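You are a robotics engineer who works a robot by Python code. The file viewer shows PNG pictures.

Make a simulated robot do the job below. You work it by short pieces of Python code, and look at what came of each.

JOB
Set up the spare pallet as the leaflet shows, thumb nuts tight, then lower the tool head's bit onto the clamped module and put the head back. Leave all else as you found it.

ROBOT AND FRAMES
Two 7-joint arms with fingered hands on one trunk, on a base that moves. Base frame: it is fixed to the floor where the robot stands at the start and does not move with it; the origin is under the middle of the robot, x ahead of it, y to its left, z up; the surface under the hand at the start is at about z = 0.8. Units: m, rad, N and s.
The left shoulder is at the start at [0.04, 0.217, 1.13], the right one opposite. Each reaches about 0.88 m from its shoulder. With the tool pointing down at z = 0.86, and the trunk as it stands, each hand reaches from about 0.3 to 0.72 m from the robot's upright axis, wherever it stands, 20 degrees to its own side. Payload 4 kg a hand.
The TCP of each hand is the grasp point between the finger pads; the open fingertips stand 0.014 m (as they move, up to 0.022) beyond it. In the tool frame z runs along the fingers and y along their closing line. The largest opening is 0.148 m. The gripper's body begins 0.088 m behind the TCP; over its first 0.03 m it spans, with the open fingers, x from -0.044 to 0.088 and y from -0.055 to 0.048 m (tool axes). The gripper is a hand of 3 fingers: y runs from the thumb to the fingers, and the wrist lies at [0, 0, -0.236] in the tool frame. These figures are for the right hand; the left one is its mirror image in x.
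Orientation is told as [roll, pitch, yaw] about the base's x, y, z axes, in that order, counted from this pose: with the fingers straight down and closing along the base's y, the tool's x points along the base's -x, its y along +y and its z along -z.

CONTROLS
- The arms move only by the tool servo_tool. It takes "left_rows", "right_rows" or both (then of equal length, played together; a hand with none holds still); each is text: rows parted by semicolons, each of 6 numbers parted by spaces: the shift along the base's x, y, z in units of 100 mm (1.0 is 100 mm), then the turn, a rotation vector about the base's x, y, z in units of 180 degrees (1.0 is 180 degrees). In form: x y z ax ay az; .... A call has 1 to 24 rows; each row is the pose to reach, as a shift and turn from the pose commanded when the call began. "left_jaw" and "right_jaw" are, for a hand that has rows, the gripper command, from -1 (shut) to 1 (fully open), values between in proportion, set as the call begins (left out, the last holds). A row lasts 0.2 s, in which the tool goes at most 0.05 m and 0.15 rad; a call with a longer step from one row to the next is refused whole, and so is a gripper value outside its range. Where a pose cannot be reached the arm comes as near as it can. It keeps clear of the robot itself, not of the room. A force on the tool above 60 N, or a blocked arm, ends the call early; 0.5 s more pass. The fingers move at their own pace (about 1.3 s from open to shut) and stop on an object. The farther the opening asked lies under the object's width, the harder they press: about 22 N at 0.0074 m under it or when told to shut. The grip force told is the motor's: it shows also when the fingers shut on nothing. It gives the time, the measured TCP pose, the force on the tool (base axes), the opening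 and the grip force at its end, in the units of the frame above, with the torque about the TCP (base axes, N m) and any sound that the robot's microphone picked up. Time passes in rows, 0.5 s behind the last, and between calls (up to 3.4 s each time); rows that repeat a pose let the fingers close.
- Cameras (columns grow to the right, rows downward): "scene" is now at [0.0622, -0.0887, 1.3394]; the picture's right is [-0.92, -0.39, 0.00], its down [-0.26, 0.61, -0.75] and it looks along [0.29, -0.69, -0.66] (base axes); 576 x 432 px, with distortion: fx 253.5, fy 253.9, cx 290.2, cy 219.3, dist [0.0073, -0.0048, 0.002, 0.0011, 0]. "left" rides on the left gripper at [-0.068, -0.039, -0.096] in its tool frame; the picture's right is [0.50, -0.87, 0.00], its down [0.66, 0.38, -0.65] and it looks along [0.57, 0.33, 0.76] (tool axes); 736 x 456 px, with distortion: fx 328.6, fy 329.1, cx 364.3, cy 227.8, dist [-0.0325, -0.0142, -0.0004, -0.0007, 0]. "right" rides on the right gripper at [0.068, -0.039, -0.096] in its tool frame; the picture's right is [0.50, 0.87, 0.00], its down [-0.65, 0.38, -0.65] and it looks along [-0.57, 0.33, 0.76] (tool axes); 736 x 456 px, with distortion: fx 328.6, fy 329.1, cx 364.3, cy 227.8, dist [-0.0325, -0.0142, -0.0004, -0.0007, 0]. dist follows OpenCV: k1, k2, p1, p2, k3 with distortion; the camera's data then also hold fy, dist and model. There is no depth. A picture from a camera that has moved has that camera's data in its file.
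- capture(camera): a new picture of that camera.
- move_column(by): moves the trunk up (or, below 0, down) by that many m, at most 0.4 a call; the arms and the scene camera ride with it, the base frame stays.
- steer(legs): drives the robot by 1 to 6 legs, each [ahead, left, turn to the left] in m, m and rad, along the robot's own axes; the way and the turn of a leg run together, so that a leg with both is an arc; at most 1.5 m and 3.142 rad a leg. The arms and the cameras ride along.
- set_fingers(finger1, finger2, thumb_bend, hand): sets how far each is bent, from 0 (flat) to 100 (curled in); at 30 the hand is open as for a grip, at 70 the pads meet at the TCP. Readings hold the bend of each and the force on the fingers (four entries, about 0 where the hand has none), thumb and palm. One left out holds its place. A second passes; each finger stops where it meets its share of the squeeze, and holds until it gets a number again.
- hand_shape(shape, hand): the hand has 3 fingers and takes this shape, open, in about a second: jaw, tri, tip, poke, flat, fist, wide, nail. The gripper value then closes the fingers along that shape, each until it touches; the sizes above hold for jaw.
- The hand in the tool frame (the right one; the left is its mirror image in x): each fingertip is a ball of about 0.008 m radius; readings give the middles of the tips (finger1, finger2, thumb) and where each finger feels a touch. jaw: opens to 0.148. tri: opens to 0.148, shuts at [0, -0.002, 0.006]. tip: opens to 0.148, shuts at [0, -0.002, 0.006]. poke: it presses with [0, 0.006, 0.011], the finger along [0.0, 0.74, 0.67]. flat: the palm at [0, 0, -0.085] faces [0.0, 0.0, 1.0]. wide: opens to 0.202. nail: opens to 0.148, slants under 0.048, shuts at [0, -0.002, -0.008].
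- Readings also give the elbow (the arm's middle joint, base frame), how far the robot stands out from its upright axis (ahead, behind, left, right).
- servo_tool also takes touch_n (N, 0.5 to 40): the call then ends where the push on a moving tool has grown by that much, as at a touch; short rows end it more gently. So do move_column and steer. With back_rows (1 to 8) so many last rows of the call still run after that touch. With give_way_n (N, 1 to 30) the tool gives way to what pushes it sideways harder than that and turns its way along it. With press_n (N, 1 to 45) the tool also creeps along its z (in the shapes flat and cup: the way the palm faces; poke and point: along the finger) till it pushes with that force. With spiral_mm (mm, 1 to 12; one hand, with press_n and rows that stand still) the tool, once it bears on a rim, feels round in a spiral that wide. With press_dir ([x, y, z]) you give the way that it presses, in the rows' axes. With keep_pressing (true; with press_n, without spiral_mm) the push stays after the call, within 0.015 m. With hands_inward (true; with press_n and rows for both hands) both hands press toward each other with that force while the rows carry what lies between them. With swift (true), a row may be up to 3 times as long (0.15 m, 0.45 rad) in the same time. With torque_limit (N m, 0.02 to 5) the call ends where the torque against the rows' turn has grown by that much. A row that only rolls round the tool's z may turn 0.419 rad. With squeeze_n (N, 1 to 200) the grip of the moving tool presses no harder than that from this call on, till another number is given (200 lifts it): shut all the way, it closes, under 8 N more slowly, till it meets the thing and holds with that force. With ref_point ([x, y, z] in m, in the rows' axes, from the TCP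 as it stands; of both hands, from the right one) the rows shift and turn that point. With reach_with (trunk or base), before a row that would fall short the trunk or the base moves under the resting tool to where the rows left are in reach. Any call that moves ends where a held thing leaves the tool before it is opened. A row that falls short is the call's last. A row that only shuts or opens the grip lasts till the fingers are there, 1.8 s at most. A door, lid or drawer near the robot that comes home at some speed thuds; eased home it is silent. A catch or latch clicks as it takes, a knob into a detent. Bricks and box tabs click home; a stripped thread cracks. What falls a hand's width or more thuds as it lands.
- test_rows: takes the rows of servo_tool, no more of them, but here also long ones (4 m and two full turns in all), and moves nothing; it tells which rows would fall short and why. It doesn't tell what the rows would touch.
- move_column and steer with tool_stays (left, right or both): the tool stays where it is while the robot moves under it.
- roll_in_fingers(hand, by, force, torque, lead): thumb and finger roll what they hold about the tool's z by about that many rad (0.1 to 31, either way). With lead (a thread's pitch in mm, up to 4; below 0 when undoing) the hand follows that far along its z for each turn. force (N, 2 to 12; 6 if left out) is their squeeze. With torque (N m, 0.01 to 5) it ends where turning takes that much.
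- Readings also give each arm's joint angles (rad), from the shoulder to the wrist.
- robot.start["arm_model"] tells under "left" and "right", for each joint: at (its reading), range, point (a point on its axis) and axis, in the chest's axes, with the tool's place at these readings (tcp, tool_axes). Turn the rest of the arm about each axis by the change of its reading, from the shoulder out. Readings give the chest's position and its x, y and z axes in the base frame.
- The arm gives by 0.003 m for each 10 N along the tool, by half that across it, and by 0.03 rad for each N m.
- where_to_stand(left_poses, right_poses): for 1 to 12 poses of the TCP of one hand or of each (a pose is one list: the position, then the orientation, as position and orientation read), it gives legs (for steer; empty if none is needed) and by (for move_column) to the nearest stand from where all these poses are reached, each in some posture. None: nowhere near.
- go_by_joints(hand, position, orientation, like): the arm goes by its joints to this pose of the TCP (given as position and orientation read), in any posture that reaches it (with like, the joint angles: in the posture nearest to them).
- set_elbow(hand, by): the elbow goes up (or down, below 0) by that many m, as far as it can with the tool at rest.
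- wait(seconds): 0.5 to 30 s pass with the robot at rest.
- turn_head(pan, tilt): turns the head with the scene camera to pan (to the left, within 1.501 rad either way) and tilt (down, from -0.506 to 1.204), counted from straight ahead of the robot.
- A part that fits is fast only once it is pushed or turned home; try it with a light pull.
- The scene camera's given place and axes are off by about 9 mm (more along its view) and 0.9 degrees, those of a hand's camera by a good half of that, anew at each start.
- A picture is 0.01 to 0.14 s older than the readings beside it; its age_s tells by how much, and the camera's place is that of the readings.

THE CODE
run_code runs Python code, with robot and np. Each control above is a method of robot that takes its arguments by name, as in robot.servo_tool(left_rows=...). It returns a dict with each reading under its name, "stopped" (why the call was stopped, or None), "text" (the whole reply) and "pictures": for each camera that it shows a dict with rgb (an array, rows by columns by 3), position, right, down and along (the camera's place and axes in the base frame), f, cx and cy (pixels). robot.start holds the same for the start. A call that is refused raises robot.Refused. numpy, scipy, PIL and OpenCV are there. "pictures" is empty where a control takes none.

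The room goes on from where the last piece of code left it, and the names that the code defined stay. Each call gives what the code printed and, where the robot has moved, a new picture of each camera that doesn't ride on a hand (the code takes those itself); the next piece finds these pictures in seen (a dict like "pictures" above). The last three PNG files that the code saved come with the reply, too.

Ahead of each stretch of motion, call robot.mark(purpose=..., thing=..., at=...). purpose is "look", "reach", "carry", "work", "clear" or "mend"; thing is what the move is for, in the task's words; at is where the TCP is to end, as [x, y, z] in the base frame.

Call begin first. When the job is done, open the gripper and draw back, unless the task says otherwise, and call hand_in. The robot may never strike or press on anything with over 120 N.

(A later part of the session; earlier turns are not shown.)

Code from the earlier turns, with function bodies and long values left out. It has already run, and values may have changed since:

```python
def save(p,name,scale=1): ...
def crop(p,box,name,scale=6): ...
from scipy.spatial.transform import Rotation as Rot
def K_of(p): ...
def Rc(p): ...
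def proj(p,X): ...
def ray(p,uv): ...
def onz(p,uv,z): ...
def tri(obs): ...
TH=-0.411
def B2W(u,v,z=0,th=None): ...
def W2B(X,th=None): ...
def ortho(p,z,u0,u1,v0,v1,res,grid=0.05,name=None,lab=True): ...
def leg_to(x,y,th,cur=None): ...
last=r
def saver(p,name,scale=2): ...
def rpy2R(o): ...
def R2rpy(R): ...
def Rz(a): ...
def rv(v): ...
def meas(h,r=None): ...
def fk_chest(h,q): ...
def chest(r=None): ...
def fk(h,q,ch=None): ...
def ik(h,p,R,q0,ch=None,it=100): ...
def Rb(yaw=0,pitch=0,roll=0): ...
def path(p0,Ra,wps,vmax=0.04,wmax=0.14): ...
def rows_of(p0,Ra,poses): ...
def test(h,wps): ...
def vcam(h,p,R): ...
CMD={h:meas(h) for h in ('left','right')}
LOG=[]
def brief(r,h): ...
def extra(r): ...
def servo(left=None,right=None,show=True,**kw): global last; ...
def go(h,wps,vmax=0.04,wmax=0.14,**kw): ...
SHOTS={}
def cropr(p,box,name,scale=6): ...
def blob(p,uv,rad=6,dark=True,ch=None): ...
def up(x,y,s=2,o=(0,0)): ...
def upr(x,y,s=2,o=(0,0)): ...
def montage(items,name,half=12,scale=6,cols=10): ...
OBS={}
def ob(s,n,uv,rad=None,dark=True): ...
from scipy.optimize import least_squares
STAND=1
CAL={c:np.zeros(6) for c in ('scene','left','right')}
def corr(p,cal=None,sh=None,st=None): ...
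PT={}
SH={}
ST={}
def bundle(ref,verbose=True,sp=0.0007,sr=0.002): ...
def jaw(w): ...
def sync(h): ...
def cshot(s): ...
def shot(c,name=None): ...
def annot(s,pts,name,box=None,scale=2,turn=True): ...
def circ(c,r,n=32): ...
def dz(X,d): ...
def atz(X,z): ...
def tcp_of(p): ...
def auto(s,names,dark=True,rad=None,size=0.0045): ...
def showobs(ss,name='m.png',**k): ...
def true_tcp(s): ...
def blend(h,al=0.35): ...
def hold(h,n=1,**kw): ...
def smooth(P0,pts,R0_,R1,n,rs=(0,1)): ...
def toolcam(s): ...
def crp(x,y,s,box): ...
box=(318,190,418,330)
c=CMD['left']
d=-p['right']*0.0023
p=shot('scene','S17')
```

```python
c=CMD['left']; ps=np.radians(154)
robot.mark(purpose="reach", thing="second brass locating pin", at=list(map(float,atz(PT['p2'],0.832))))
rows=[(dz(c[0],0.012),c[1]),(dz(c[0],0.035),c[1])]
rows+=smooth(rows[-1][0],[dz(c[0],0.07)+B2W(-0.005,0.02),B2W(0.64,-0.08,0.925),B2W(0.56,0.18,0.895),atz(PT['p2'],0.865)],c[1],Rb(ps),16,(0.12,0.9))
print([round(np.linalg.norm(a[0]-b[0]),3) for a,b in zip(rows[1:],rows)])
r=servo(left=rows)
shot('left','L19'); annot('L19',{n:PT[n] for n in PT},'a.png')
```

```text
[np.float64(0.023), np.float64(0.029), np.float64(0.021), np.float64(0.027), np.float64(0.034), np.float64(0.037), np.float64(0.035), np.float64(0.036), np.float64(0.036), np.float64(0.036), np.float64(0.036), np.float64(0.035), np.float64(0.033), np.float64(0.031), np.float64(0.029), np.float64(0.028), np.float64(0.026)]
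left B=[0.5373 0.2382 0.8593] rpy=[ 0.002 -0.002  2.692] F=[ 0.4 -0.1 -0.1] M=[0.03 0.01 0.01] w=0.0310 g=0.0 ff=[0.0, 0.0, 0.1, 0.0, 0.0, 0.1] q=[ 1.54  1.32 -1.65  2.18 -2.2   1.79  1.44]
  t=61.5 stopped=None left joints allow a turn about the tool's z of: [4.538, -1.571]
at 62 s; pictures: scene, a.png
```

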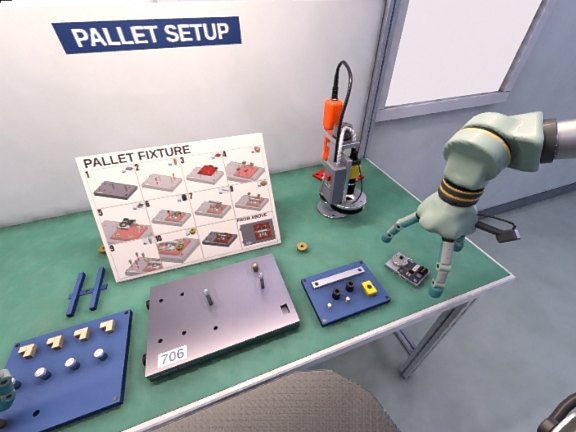

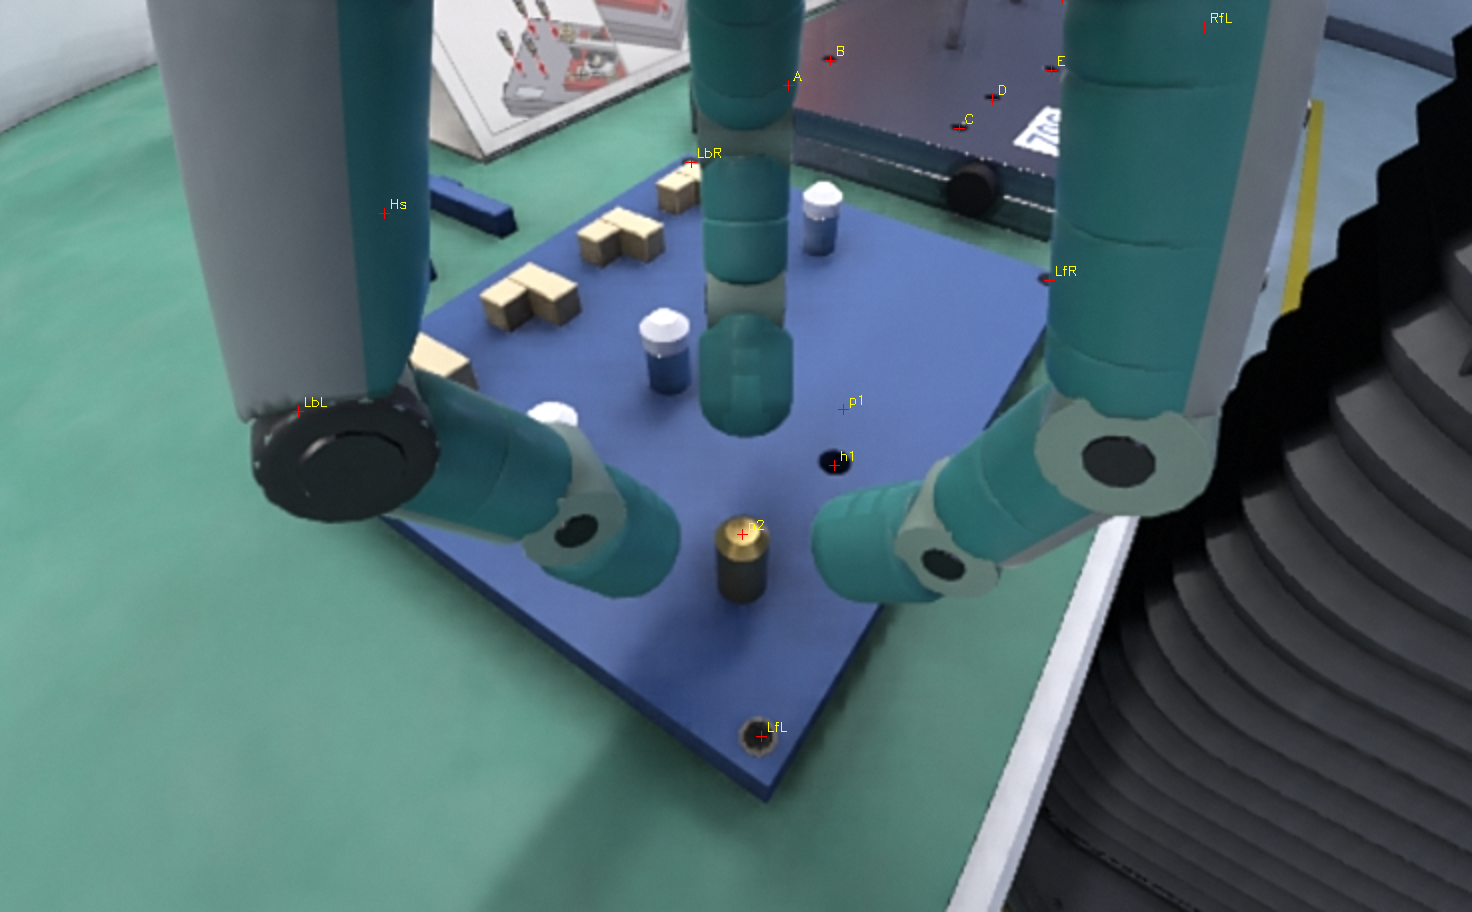

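```python
def reg(s,sp=0.001,sr=0.003,verbose=True):
    "refine one picture's pose on known points"
    p=SHOTS[s]; ns=[n for (t,n) in OBS if t==s and n in PT]; uv=np.array([OBS[(s,n)] for n in ns]); X=np.array([PT[n] for n in ns])
    def f(x): return np.r_[(proj(corr(p,None,x,ST.get(p['stand'])),X)-uv).ravel()/0.45,x/np.array([sp]*3+[sr]*3)]
    sol=least_squares(f,np.zeros(6),x_scale=0.001,loss='soft_l1',f_scale=2.5); SH[s]=sol.x
    e=(proj(cshot(s),X)-uv)
    if verbose: print(s,'shift',np.round(sol.x*1000,1),'res',{n:np.round(v,1).tolist() for n,v in zip(ns,e)},'tcp',W2B(true_tcp(s)[0]))
def resync(h,s,w=0.25):
    a,Ra=true_tcp(s); m=SHOTS[s]['meas'][0]
    CMD[h]=((1-w)*a+w*m,CMD[h][1])
auto('L19',['B','C','D','h1']); ob('L19','p2',upr(742,532)); ob('L19','LfL',upr(758,735))
reg('L19'); resync('left','L19',0.1)
c=CMD['left']; GT=np.array([-0.001,-0.0005,0])
tgt=atz(PT['p2']-c[1]@GT,0.8305)
r=go('left',[(tgt,c[1])],vmax=0.012)
r=hold('left',1,left_jaw=-1,squeeze_n=14)
shot('left','L20')
robot.mark(purpose="carry", thing="second brass locating pin", at=list(map(float,atz(PT['E'],0.846))))
c=CMD['left']
rows=[(dz(c[0],d),c[1]) for d in (0.005,0.012,0.022)]
rows+=smooth(rows[-1][0],[dz(c[0],0.05)+B2W(0,-0.02),B2W(0.555,0.05,0.885),atz(PT['E'],0.88)+B2W(0,0.02),atz(PT['E']-c[1]@GT,0.872)],c[1],c[1],13)
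print([round(np.linalg.norm(a[0]-b[0]),3) for a,b in zip(rows[1:],rows)])
r=servo(left=rows)
print(r['left_fingertips'])
shot('left','L21'); annot('L21',{n:PT[n] for n in PT},'a.png'); cropr(SHOTS['L21'],box,'b.png',9)
```

```text
L19 shift [-0.2  0.  -0.7  0.2  1.3 -0.2] res {'B': [-0.3, -0.1], 'C': [-0.2, 0.3], 'D': [0.1, -0.1], 'h1': [0.5, -0.5], 'p2': [0.7, 0.1], 'LfL': [-1.1, 0.1]} tcp [0.5384 0.2385 0.8576]
left B=[0.5408 0.2379 0.8315] rpy=[ 0.002 -0.004  2.692] F=[-0.2  0.2 -0.1] M=[-0.02 -0.01 -0.03] w=0.0310 g=0.1 ff=[0.1, 0.0, 0.0, 0.0, 0.0, 0.0] q=[ 1.46  1.3  -1.66  2.17 -2.23  1.71  1.48]
  t=62.6 stopped=None left joints allow a turn about the tool's z of: [4.538, -1.571]
left B=[0.5407 0.2377 0.8314] rpy=[ 0.002 -0.002  2.692] F=[ 0.4  0.4 -0.1] M=[-0.   -0.02  0.03] w=0.0059 g=10.0 ff=[9.6, 9.1, 0.0, 0.0, 9.8, 0.0] q=[ 1.46  1.3  -1.66  2.17 -2.23  1.71  1.48]
  t=64.0 stopped=None left joints allow a turn about the tool's z of: [4.538, -1.571]
[np.float64(0.007), np.float64(0.01), np.float64(0.026), np.float64(0.019), np.float64(0.024), np.float64(0.029), np.float64(0.033), np.float64(0.034), np.float64(0.033), np.float64(0.031), np.float64(0.031), np.float64(0.03), np.float64(0.027), np.float64(0.025), np.float64(0.023)]
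left B=[ 0.571  -0.1119  0.8707] rpy=[ 0.009 -0.002  2.69 ] F=[-0.5  0.7 -1. ] M=[-0.02  0.02 -0.01] w=0.0058 g=10.0 ff=[9.5, 9.3, 0.1, 0.0, 10.3, 0.0] q=[ 1.51  0.32 -1.55  1.99 -2.25  1.94  2.17]
  t=68.4 stopped=None left joints allow a turn about the tool's z of: [5.411, -1.222]
[[-0.0102, 0.0049, 0.0057], [0.0104, 0.0064, 0.006], [0.0002, -0.0104, 0.0064]]
at 68 s; pictures: scene, a.png, b.png
```

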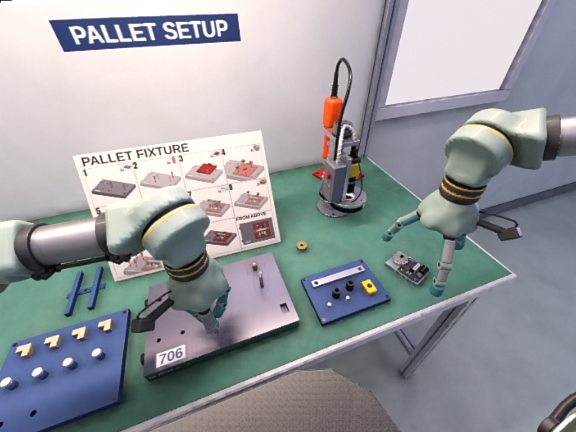

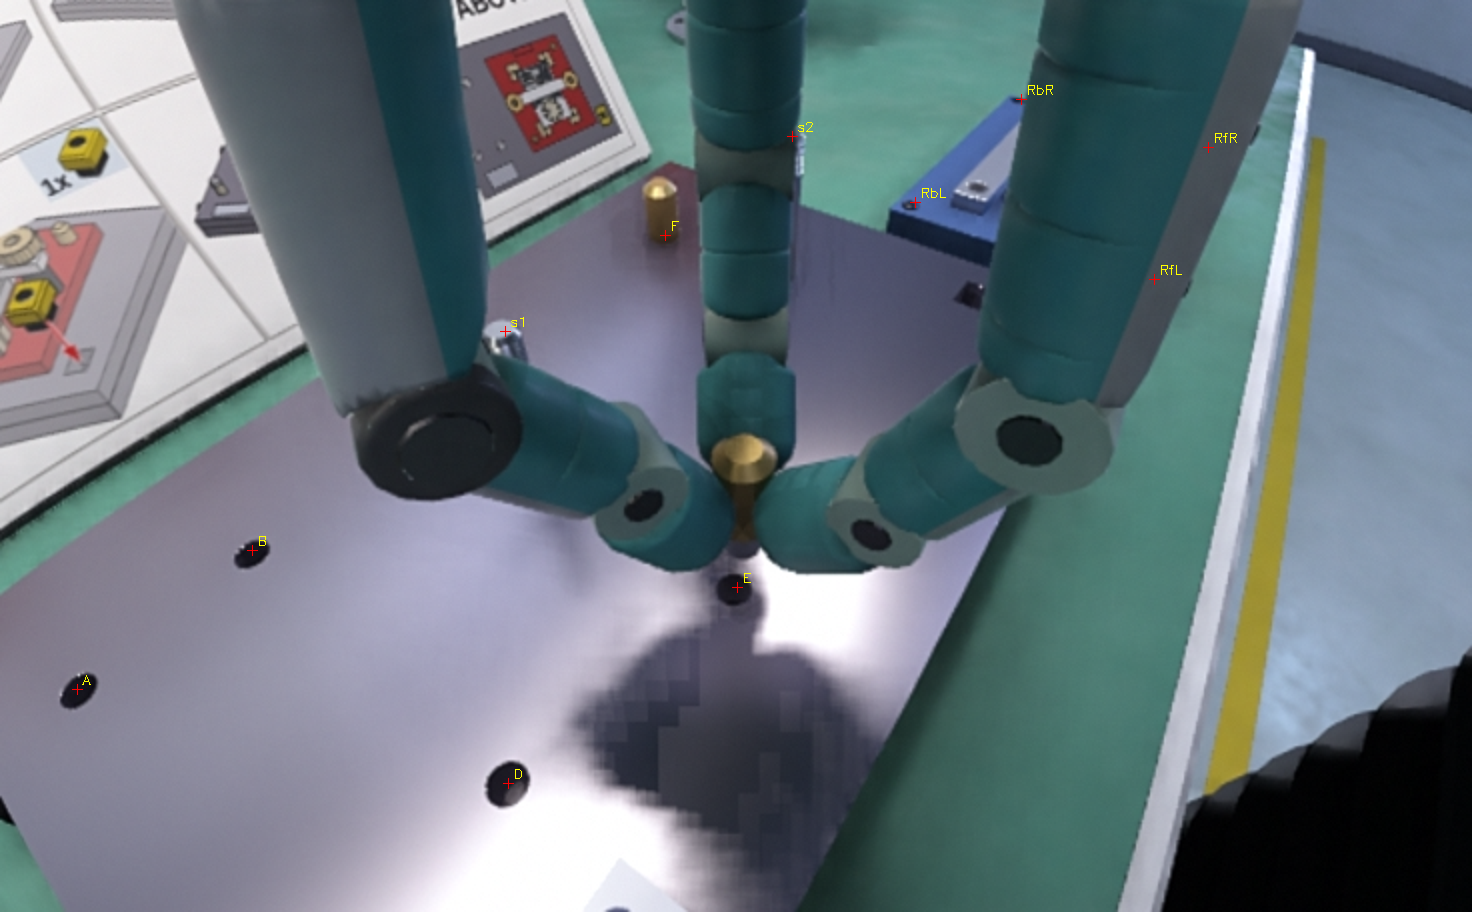

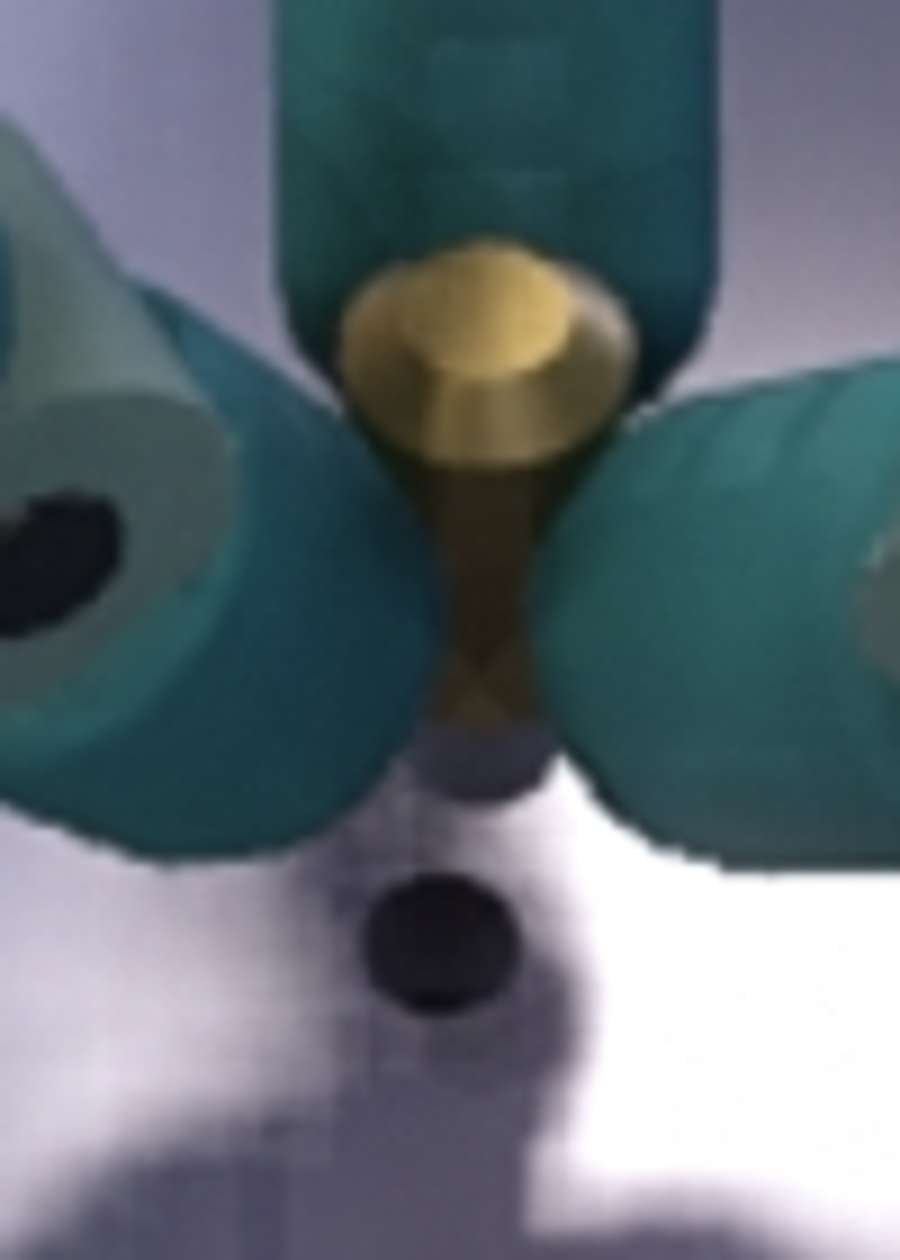

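```python
auto('L21',['A','B','D']); ob('L21','E',crp(441,944,9,box)); ob('L21','RbL',upr(910,205)); ob('L21','RbR',upr(1017,100))
sol=bundle(1,verbose=False,sp=0.0009)
print(CAL['left']*1000,W2B(PT['E']),W2B(true_tcp('L21')[0]))
tc=toolcam('L13')
a,Ra=true_tcp('L11'); zt1=(Ra.T@(PT['p1']-a))[2]
X=onz(tc,crp(500,352,9,box),zt1)
zs=np.linspace(0.015,0.035,201); e=[np.linalg.norm((onz(tc,crp(486,762,9,box),z)-X)[:2]) for z in zs]; Lpin=zs[np.argmin(e)]-zt1; print('top',X,'length',Lpin,min(e))
zt2=-(PT['p2'][2]-0.8308)
top=onz(tc,crp(488,312,9,box),zt2); end=onz(tc,crp(482,736,9,box),zt2+Lpin); print(top,end)
a,Ra=true_tcp('L21'); print('E in tool',Ra.T@(PT['E']-a),Rot.from_matrix(Ra@CMD['left'][1].T).as_rotvec())
```

```text
[ 0.5193 -1.5842  0.2053 -4.2115 -1.6216  2.8826] [ 0.5719 -0.109   0.8285] [ 0.5714 -0.1117  0.8701]
top [-0.0027 -0.0009 -0.0062] length 0.02943020228055654 0.0005195804582937907
[ 0.0009  0.0006 -0.0043] [ 0.     -0.0002  0.0251]
E in tool [-0.0006 -0.003   0.0417] [-0.0011  0.0077  0.0014]
at 68 s; pictures: none, as the robot has not moved
```

```python
def resync(h,s,w=0.0):
    a,Ra=true_tcp(s); m,Rm=SHOTS[s]['meas']
    CMD[h]=((1-w)*a+w*m,rv(0.4*Rot.from_matrix(Rm@Ra.T).as_rotvec())@Ra)
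resync('left','L21'); Rn=Rb(ps)
tipT=np.array([0,-0.0002,0.028])
r=go('left',[(dz(PT['E'],0.001)-Rn@tipT,Rn)],vmax=0.008)
shot('left','L22'); cropr(SHOTS['L22'],box,'b.png',9)
auto('L22',['A','B']); reg('L22')
a,Ra=true_tcp('L22'); print('E in tool',Ra.T@(PT['E']-a))
```

```text
left B=[ 0.5725 -0.1081  0.8586] rpy=[ 0.    -0.005  2.691] F=[-0.3 -0.3 -0.4] M=[ 0.03 -0.01  0.01] w=0.0058 g=10.5 ff=[9.5, 9.3, 0.0, 0.0, 10.8, 0.0] q=[ 1.49  0.32 -1.57  1.99 -2.27  1.93  2.17]
  t=69.2 stopped=None left joints allow a turn about the tool's z of: [5.411, -1.222]
L22 shift [ 0.3  1.2 -0.2  0.2  0.2  1.2] res {'A': [-0.0, -0.0], 'B': [0.1, -0.1]} tcp [ 0.5722 -0.1079  0.8589]
E in tool [0.0004 0.0012 0.0305]
at 69 s; pictures: scene, b.png
```

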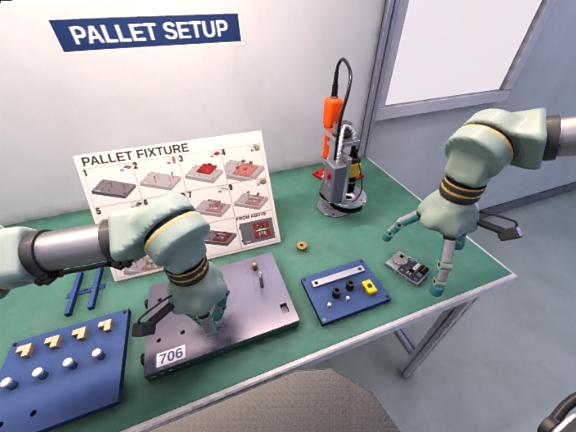

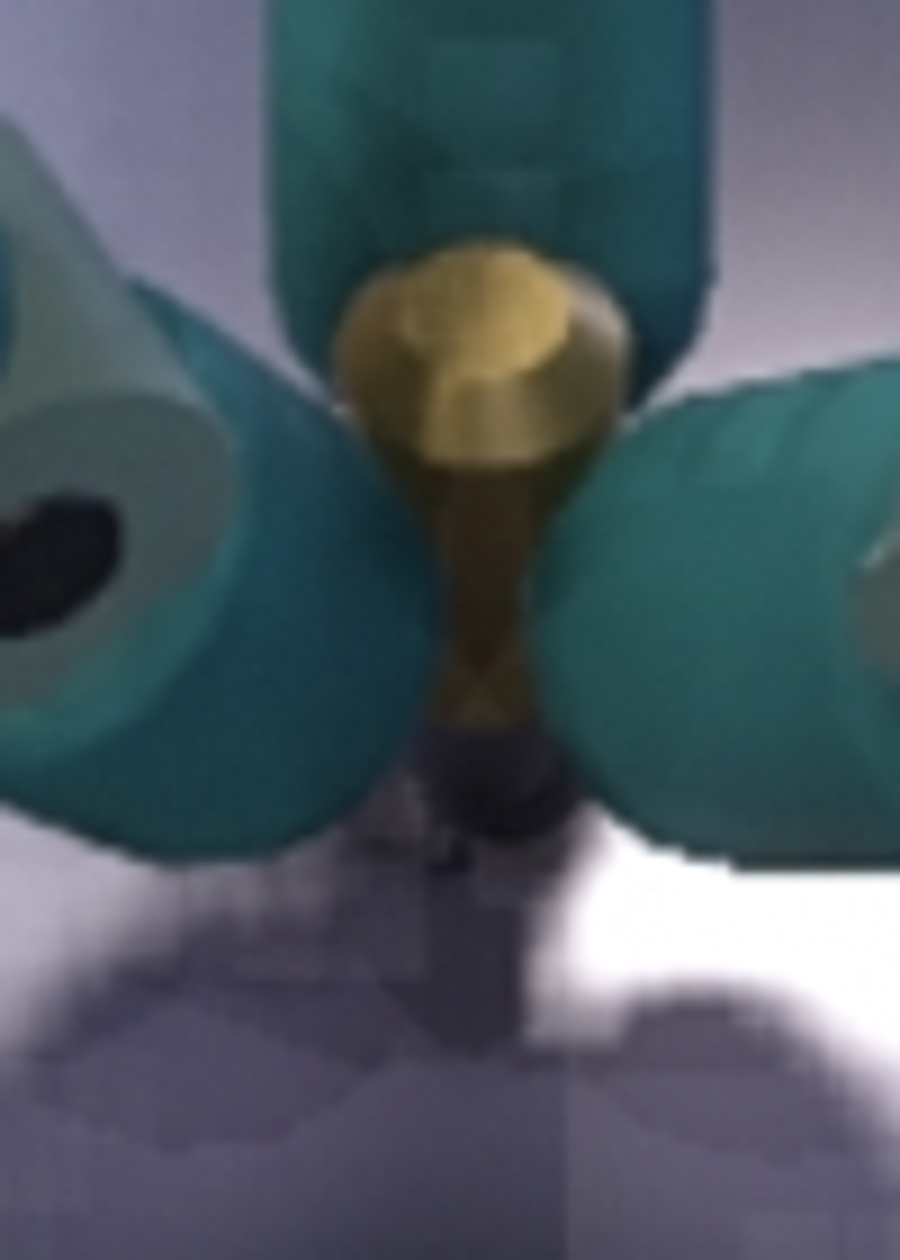

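```python
def insert(h,shift,depth,force=15,n=5,touch=5):
    c=CMD[h]; p1=c[0]+shift
    rows=[(dz(p1,-0.0005),c[1])]+[(dz(p1,-d),c[1]) for d in np.linspace(0,depth,max(2,int(np.ceil(depth/0.004)))+1)[1:]]
    r=servo(**{h:rows},touch_n=touch)
    return r
robot.mark(purpose="work", thing="press the second locating pin home", at=list(map(float,atz(PT['E'],0.846))))
sh_=Ra@np.array([0.0004,0.0013,0]); sh_[2]=0
r=insert('left',sh_,0.011)
if r['left_position'][2]<0.852:
    r=hold('left',6,press_n=15)
shot('left','L23'); cropr(SHOTS['L23'],box,'b.png',7)
```

```text
left B=[ 0.5727 -0.1087  0.8507] rpy=[ 0.    -0.004  2.691] F=[-1.7  0.   4. ] M=[-0.01 -0.    0.  ] w=0.0068 g=14.0 ff=[14.1, 13.1, 0.1, 0.0, 15.3, 0.0] q=[ 1.48  0.32 -1.58  1.98 -2.28  1.91  2.17]
  t=70.7 stopped=None left joints allow a turn about the tool's z of: [5.411, -1.222]
left B=[ 0.5727 -0.1096  0.8428] rpy=[ 0.001 -0.003  2.691] F=[-0.5  0.1  9.7] M=[-0.04  0.    0.03] w=0.0069 g=14.4 ff=[15.5, 14.5, 0.1, 0.0, 16.2, 0.0] q=[ 1.46  0.32 -1.59  1.98 -2.3   1.9   2.18]
  t=72.2 stopped=None left joints allow a turn about the tool's z of: [5.411, -1.222] | heard: snap
at 72 s; pictures: scene, b.png
```

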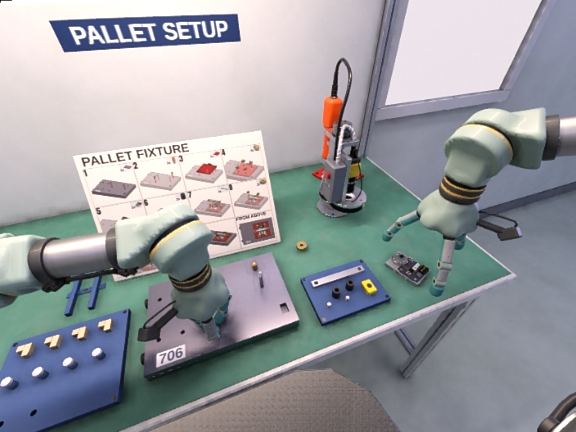

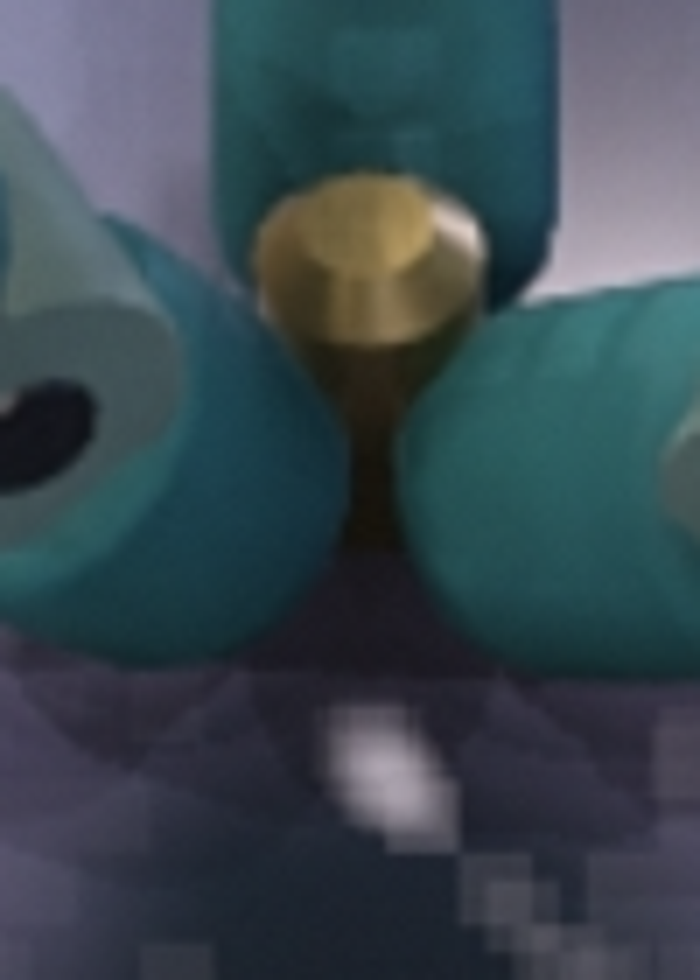

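```python
robot.mark(purpose="clear", thing="second locating pin", at=list(map(float,B2W(0.55,0.05,0.96))))
c=CMD['left']
r=servo(left=[(dz(c[0],0.002),c[1])]*2+[(dz(c[0],0.012),c[1]),(dz(c[0],0.035),c[1])]+smooth(dz(c[0],0.035),[dz(c[0],0.07)+B2W(-0.003,0.02),B2W(0.55,0.07,0.96)],c[1],c[1],6),left_jaw=jaw(0.04))
blend('left',1)
shot('left','L24'); shot('scene','S24')
saver(SHOTS['L24'],'l.png',2)
q=cshot('S0')
for uv in [(462,109),(575,142),(410,141),(446,288),(532,170)]: print('floor',uv,W2B(onz(q,uv,0)))
q=cshot('L14')
for xy in [(832,74),(1000,190),(1199,297),(1260,358)]: print('cabinet',xy,W2B(onz(q,upr(*xy),0.0)))
q=cshot('S24')
for uv in [(312,175),(364,176),(365,159),(514,277)]: print('plate/bench',uv,W2B(onz(q,uv,0.808)))
crop(SHOTS['S24'],(295,140,385,225),'a.png',12)
```

```text
left B=[0.5514 0.0705 0.9563] rpy=[ 0.001 -0.005  2.691] F=[ 0.9 -0.   0.3] M=[-0.01  0.01  0.  ] w=0.0398 g=0.1 ff=[0.1, 0.0, 0.0, 0.0, 0.0, 0.0] q=[ 1.71  0.85 -1.48  2.24 -2.06  2.05  1.85]
  t=74.7 stopped=None left joints allow a turn about the tool's z of: [4.887, -1.571]
floor (462, 109) [ 1.2084 -4.5638  0.    ]
floor (575, 142) [-0.1088 -4.3798  0.    ]
floor (410, 141) [ 1.207 -3.011  0.   ]
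floor (446, 288) [ 0.0898 -1.3194  0.    ]
floor (532, 170) [ 0.0768 -3.2774  0.    ]
cabinet (832, 74) [-0.8124 -2.6625  0.    ]
cabinet (1000, 190) [-0.8011 -1.5886  0.    ]
cabinet (1199, 297) [-0.915  -0.9336  0.    ]
cabinet (1260, 358) [-0.8531 -0.7027  0.    ]
plate/bench (312, 175) [ 1.0563 -0.5398  0.808 ]
plate/bench (364, 176) [ 0.979  -0.7214  0.808 ]
plate/bench (365, 159) [ 1.0936 -0.7998  0.808 ]
plate/bench (514, 277) [ 0.455  -0.8039  0.808 ]
at 75 s; pictures: scene, l.png, a.png
```

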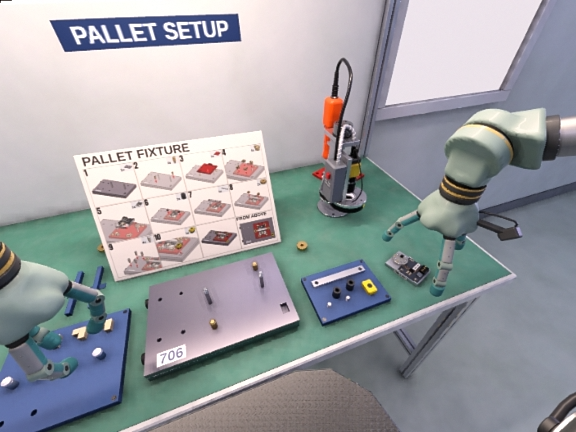

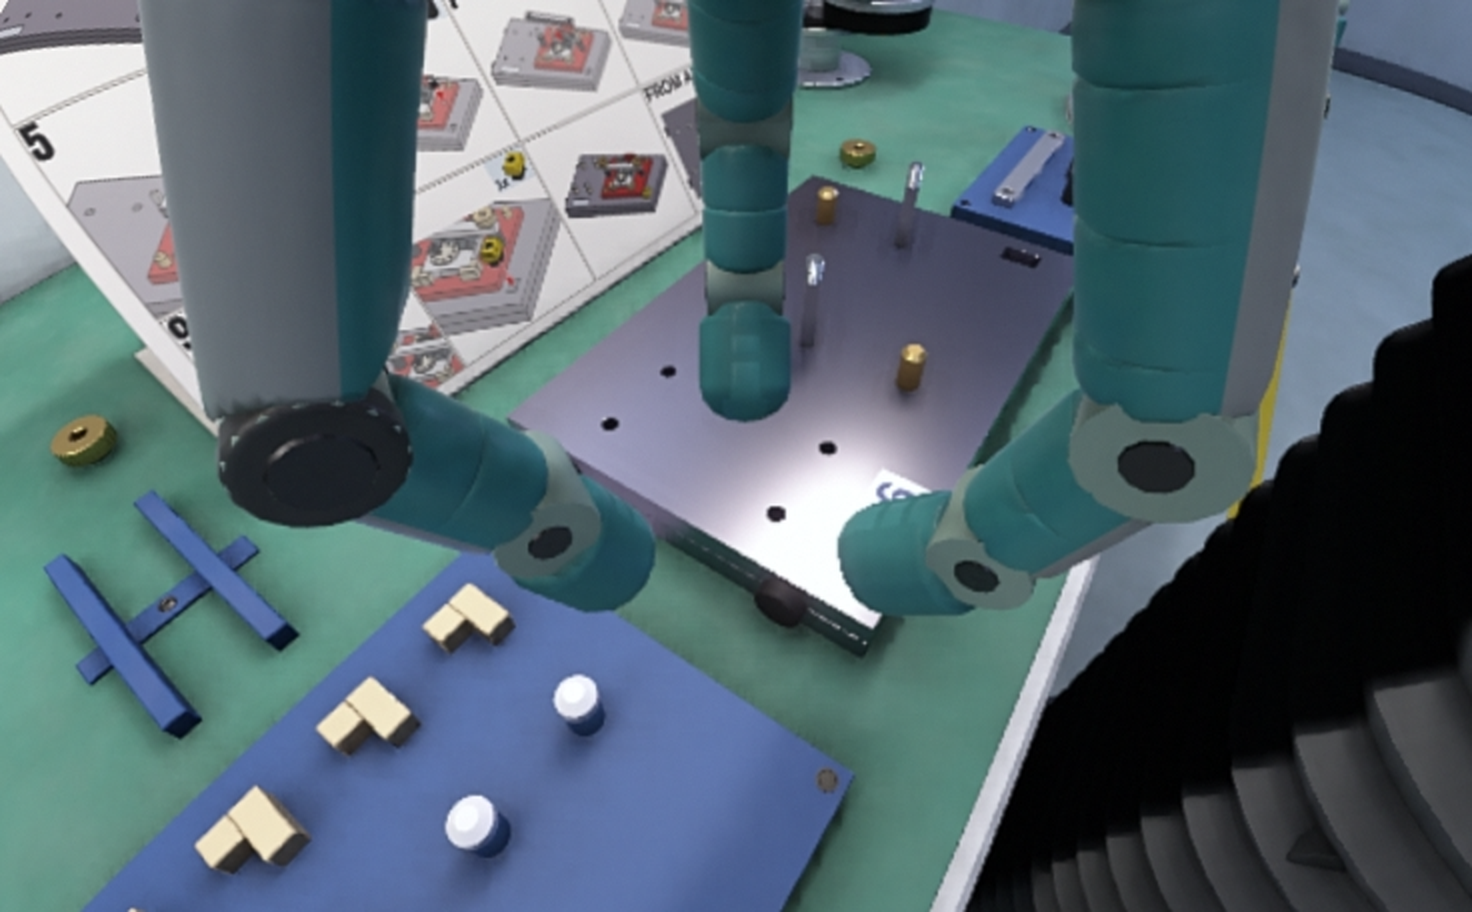

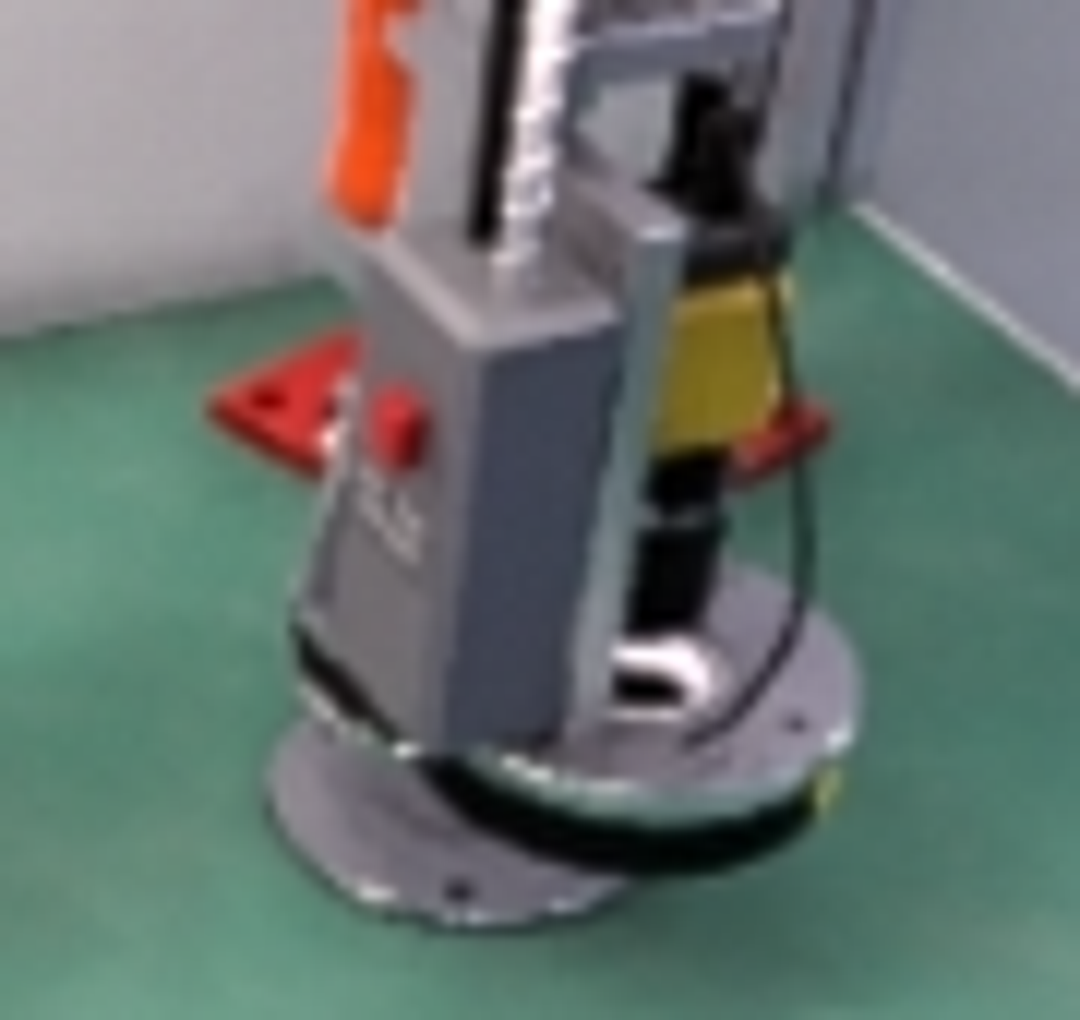

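```python
q=cshot('S24')
for uv in [(404,378),(401,372),(411,375)]: print('leg foot',uv,W2B(onz(q,uv,0)))
q1=cshot('S1')
for uv in [(448,381),(464,352)]: print('S1 foot',uv,W2B(onz(q1,uv,0)))
for n,o_ in dict(cabletop=[('S1',(434,71)),('S6',(343,61)),('S0',(220,42))],orangetop=[('S1',(420,103)),('S6',(334.5,99)),('S0',(220.5,75.5))],
   sillL=[('S6',(376,121)),('S1',(455,121))],sillR=[('S6',(509,101)),('S0',(412,52))]).items():
    X,e=tri([(cshot(s),uv) for s,uv in o_]); print(n,W2B(X),e)
for uv in [(365,158),(355,160),(280,172),(10,227)]: print('back',uv,W2B(onz(cshot('S6'),uv,0.80)))
crop(SHOTS['S24'],(330,0,576,432),'a.png',3)
print(last['stands out'],last['chest position'],last['trunk travel left (down, up)'])
```

```text
leg foot (404, 378) [ 0.4924 -0.7926  0.    ]
leg foot (401, 372) [ 0.5174 -0.796   0.    ]
leg foot (411, 375) [ 0.4912 -0.831   0.    ]
S1 foot (448, 381) [ 0.4965 -0.7928  0.    ]
S1 foot (464, 352) [ 0.6068 -0.9534  0.    ]
cabletop [ 0.9283 -0.5455  1.2076] [array([-0.2, -0.1]), array([0.3, 0.4]), array([-0.1, -0.2])]
orangetop [ 0.9422 -0.5387  1.116 ] [array([-0.4, -0.2]), array([-0.4,  0.7]), array([ 0.6, -0.5])]
sillL [ 0.8331 -0.6017  1.0879] [array([-1.1, -0.4]), array([1. , 0.4])]
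sillR [-0.0679  0.3705  1.4333] [array([-10509., -10101.]), array([-10412., -10052.])]
back (365, 158) [ 1.123  -0.8221  0.8   ]
back (355, 160) [ 1.1229 -0.7723  0.8   ]
back (280, 172) [ 1.144  -0.4399  0.8   ]
back (10, 227) [1.1357 0.445  0.8   ]
[0.439, 0.276, 0.536, 0.628] [0.1099, -0.1876, 1.1227] [-0.294, 0.211]
at 75 s; pictures: a.png
```

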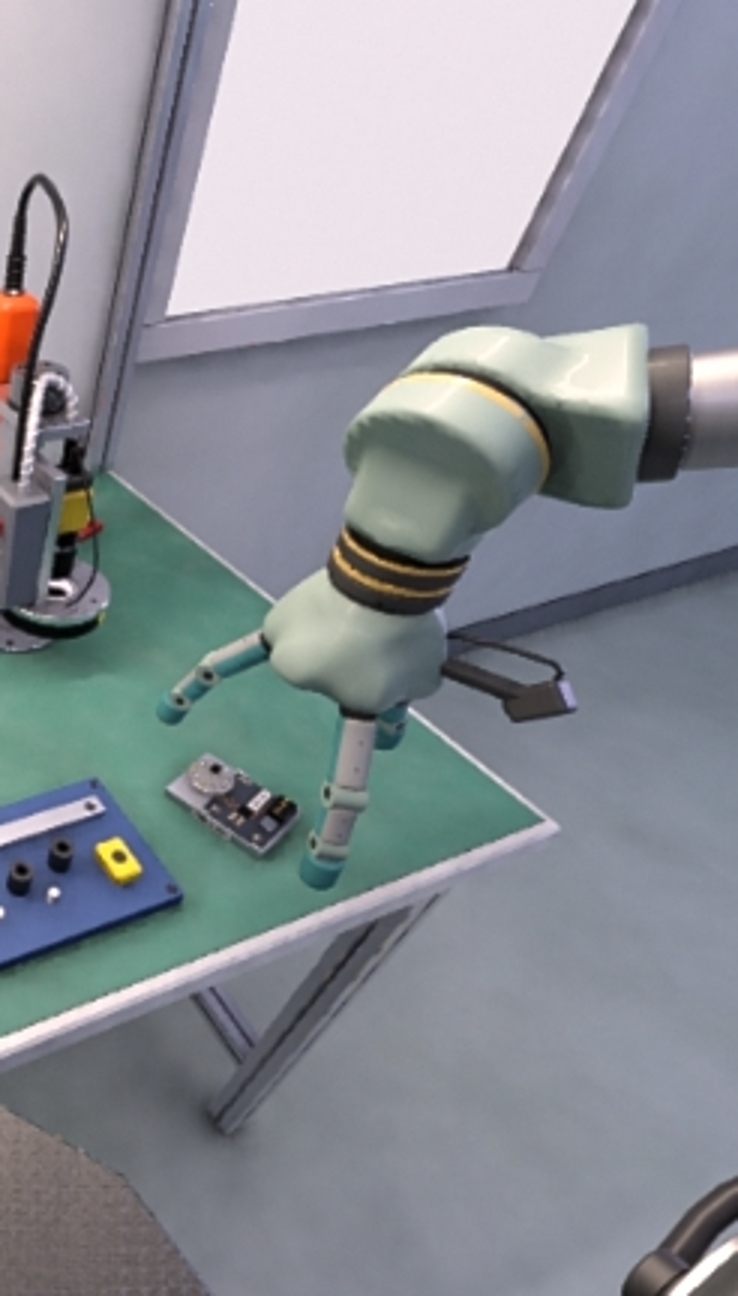

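```python
def base(r=None):
    x,y,h=(r or last)['robot x, y, heading']; b=W2B([x,y,0]); return np.array([b[0],b[1],h-TH])
def legs_to(poses):
    cur=last['robot x, y, heading']; L=[]; tr=[]
    for u,v,h in poses:
        T=B2W(u,v); lg=leg_to(T[0],T[1],h+TH,cur); L.append(lg)
        for s in np.linspace(0,1,21):
            t=lg[2]*s
            V=np.eye(2) if abs(t)<1e-6 else np.array([[np.sin(t),-(1-np.cos(t))],[1-np.cos(t),np.sin(t)]])/t
            d=Rz(cur[2])[:2,:2]@(V@np.array(lg[:2])*s); tr.append(np.r_[W2B([cur[0]+d[0],cur[1]+d[1],0])[:2],cur[2]+t-TH])
        cur=[T[0],T[1],h+TH]
    return L,np.array(tr)
L,tr=legs_to([(0.14,-0.85,0.0),(0.44,-1.19,0.75)])
print(L,np.min(np.hypot(tr[:,0]-0.5,tr[:,1]+0.81)))
def drive(poses,**kw):
    global last,STAND
    L,tr=legs_to(poses); r=robot.steer(legs=L,**kw); last=r; LOG.append(r); STAND+=1
    for h in CMD: sync(h)
    print('base',base(),r['stopped'],extra(r),'t',r['clock'],r['stands out']); return r
def head(pan,tilt):
    global last
    last=robot.turn_head(pan=pan,tilt=tilt)
robot.mark(purpose="reach", thing="red nest plate", at=list(map(float,B2W(1.018,-0.63,0.83))))
r=drive([(0.14,-0.85,0.0),(0.44,-1.19,0.75)])
head(0.0,0.6)
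shot('scene','S25'); shot('right','R25'); shot('left','L25')
save(SHOTS['S25'],'a.png',2.5); saver(SHOTS['R25'],'r.png'); saver(SHOTS['L25'],'l.png')
```

```text
[[-0.028403254921177706, -0.7215295484313441, 0.006000000000000227], [0.1583038732152436, -0.4364110563106094, 0.75]] 0.3388277674561713
base [ 0.4291 -1.2106  0.72  ] None  t 81.7 [0.439, 0.276, 0.534, 0.629]
at 83 s; pictures: scene, a.png, r.png, l.png
```

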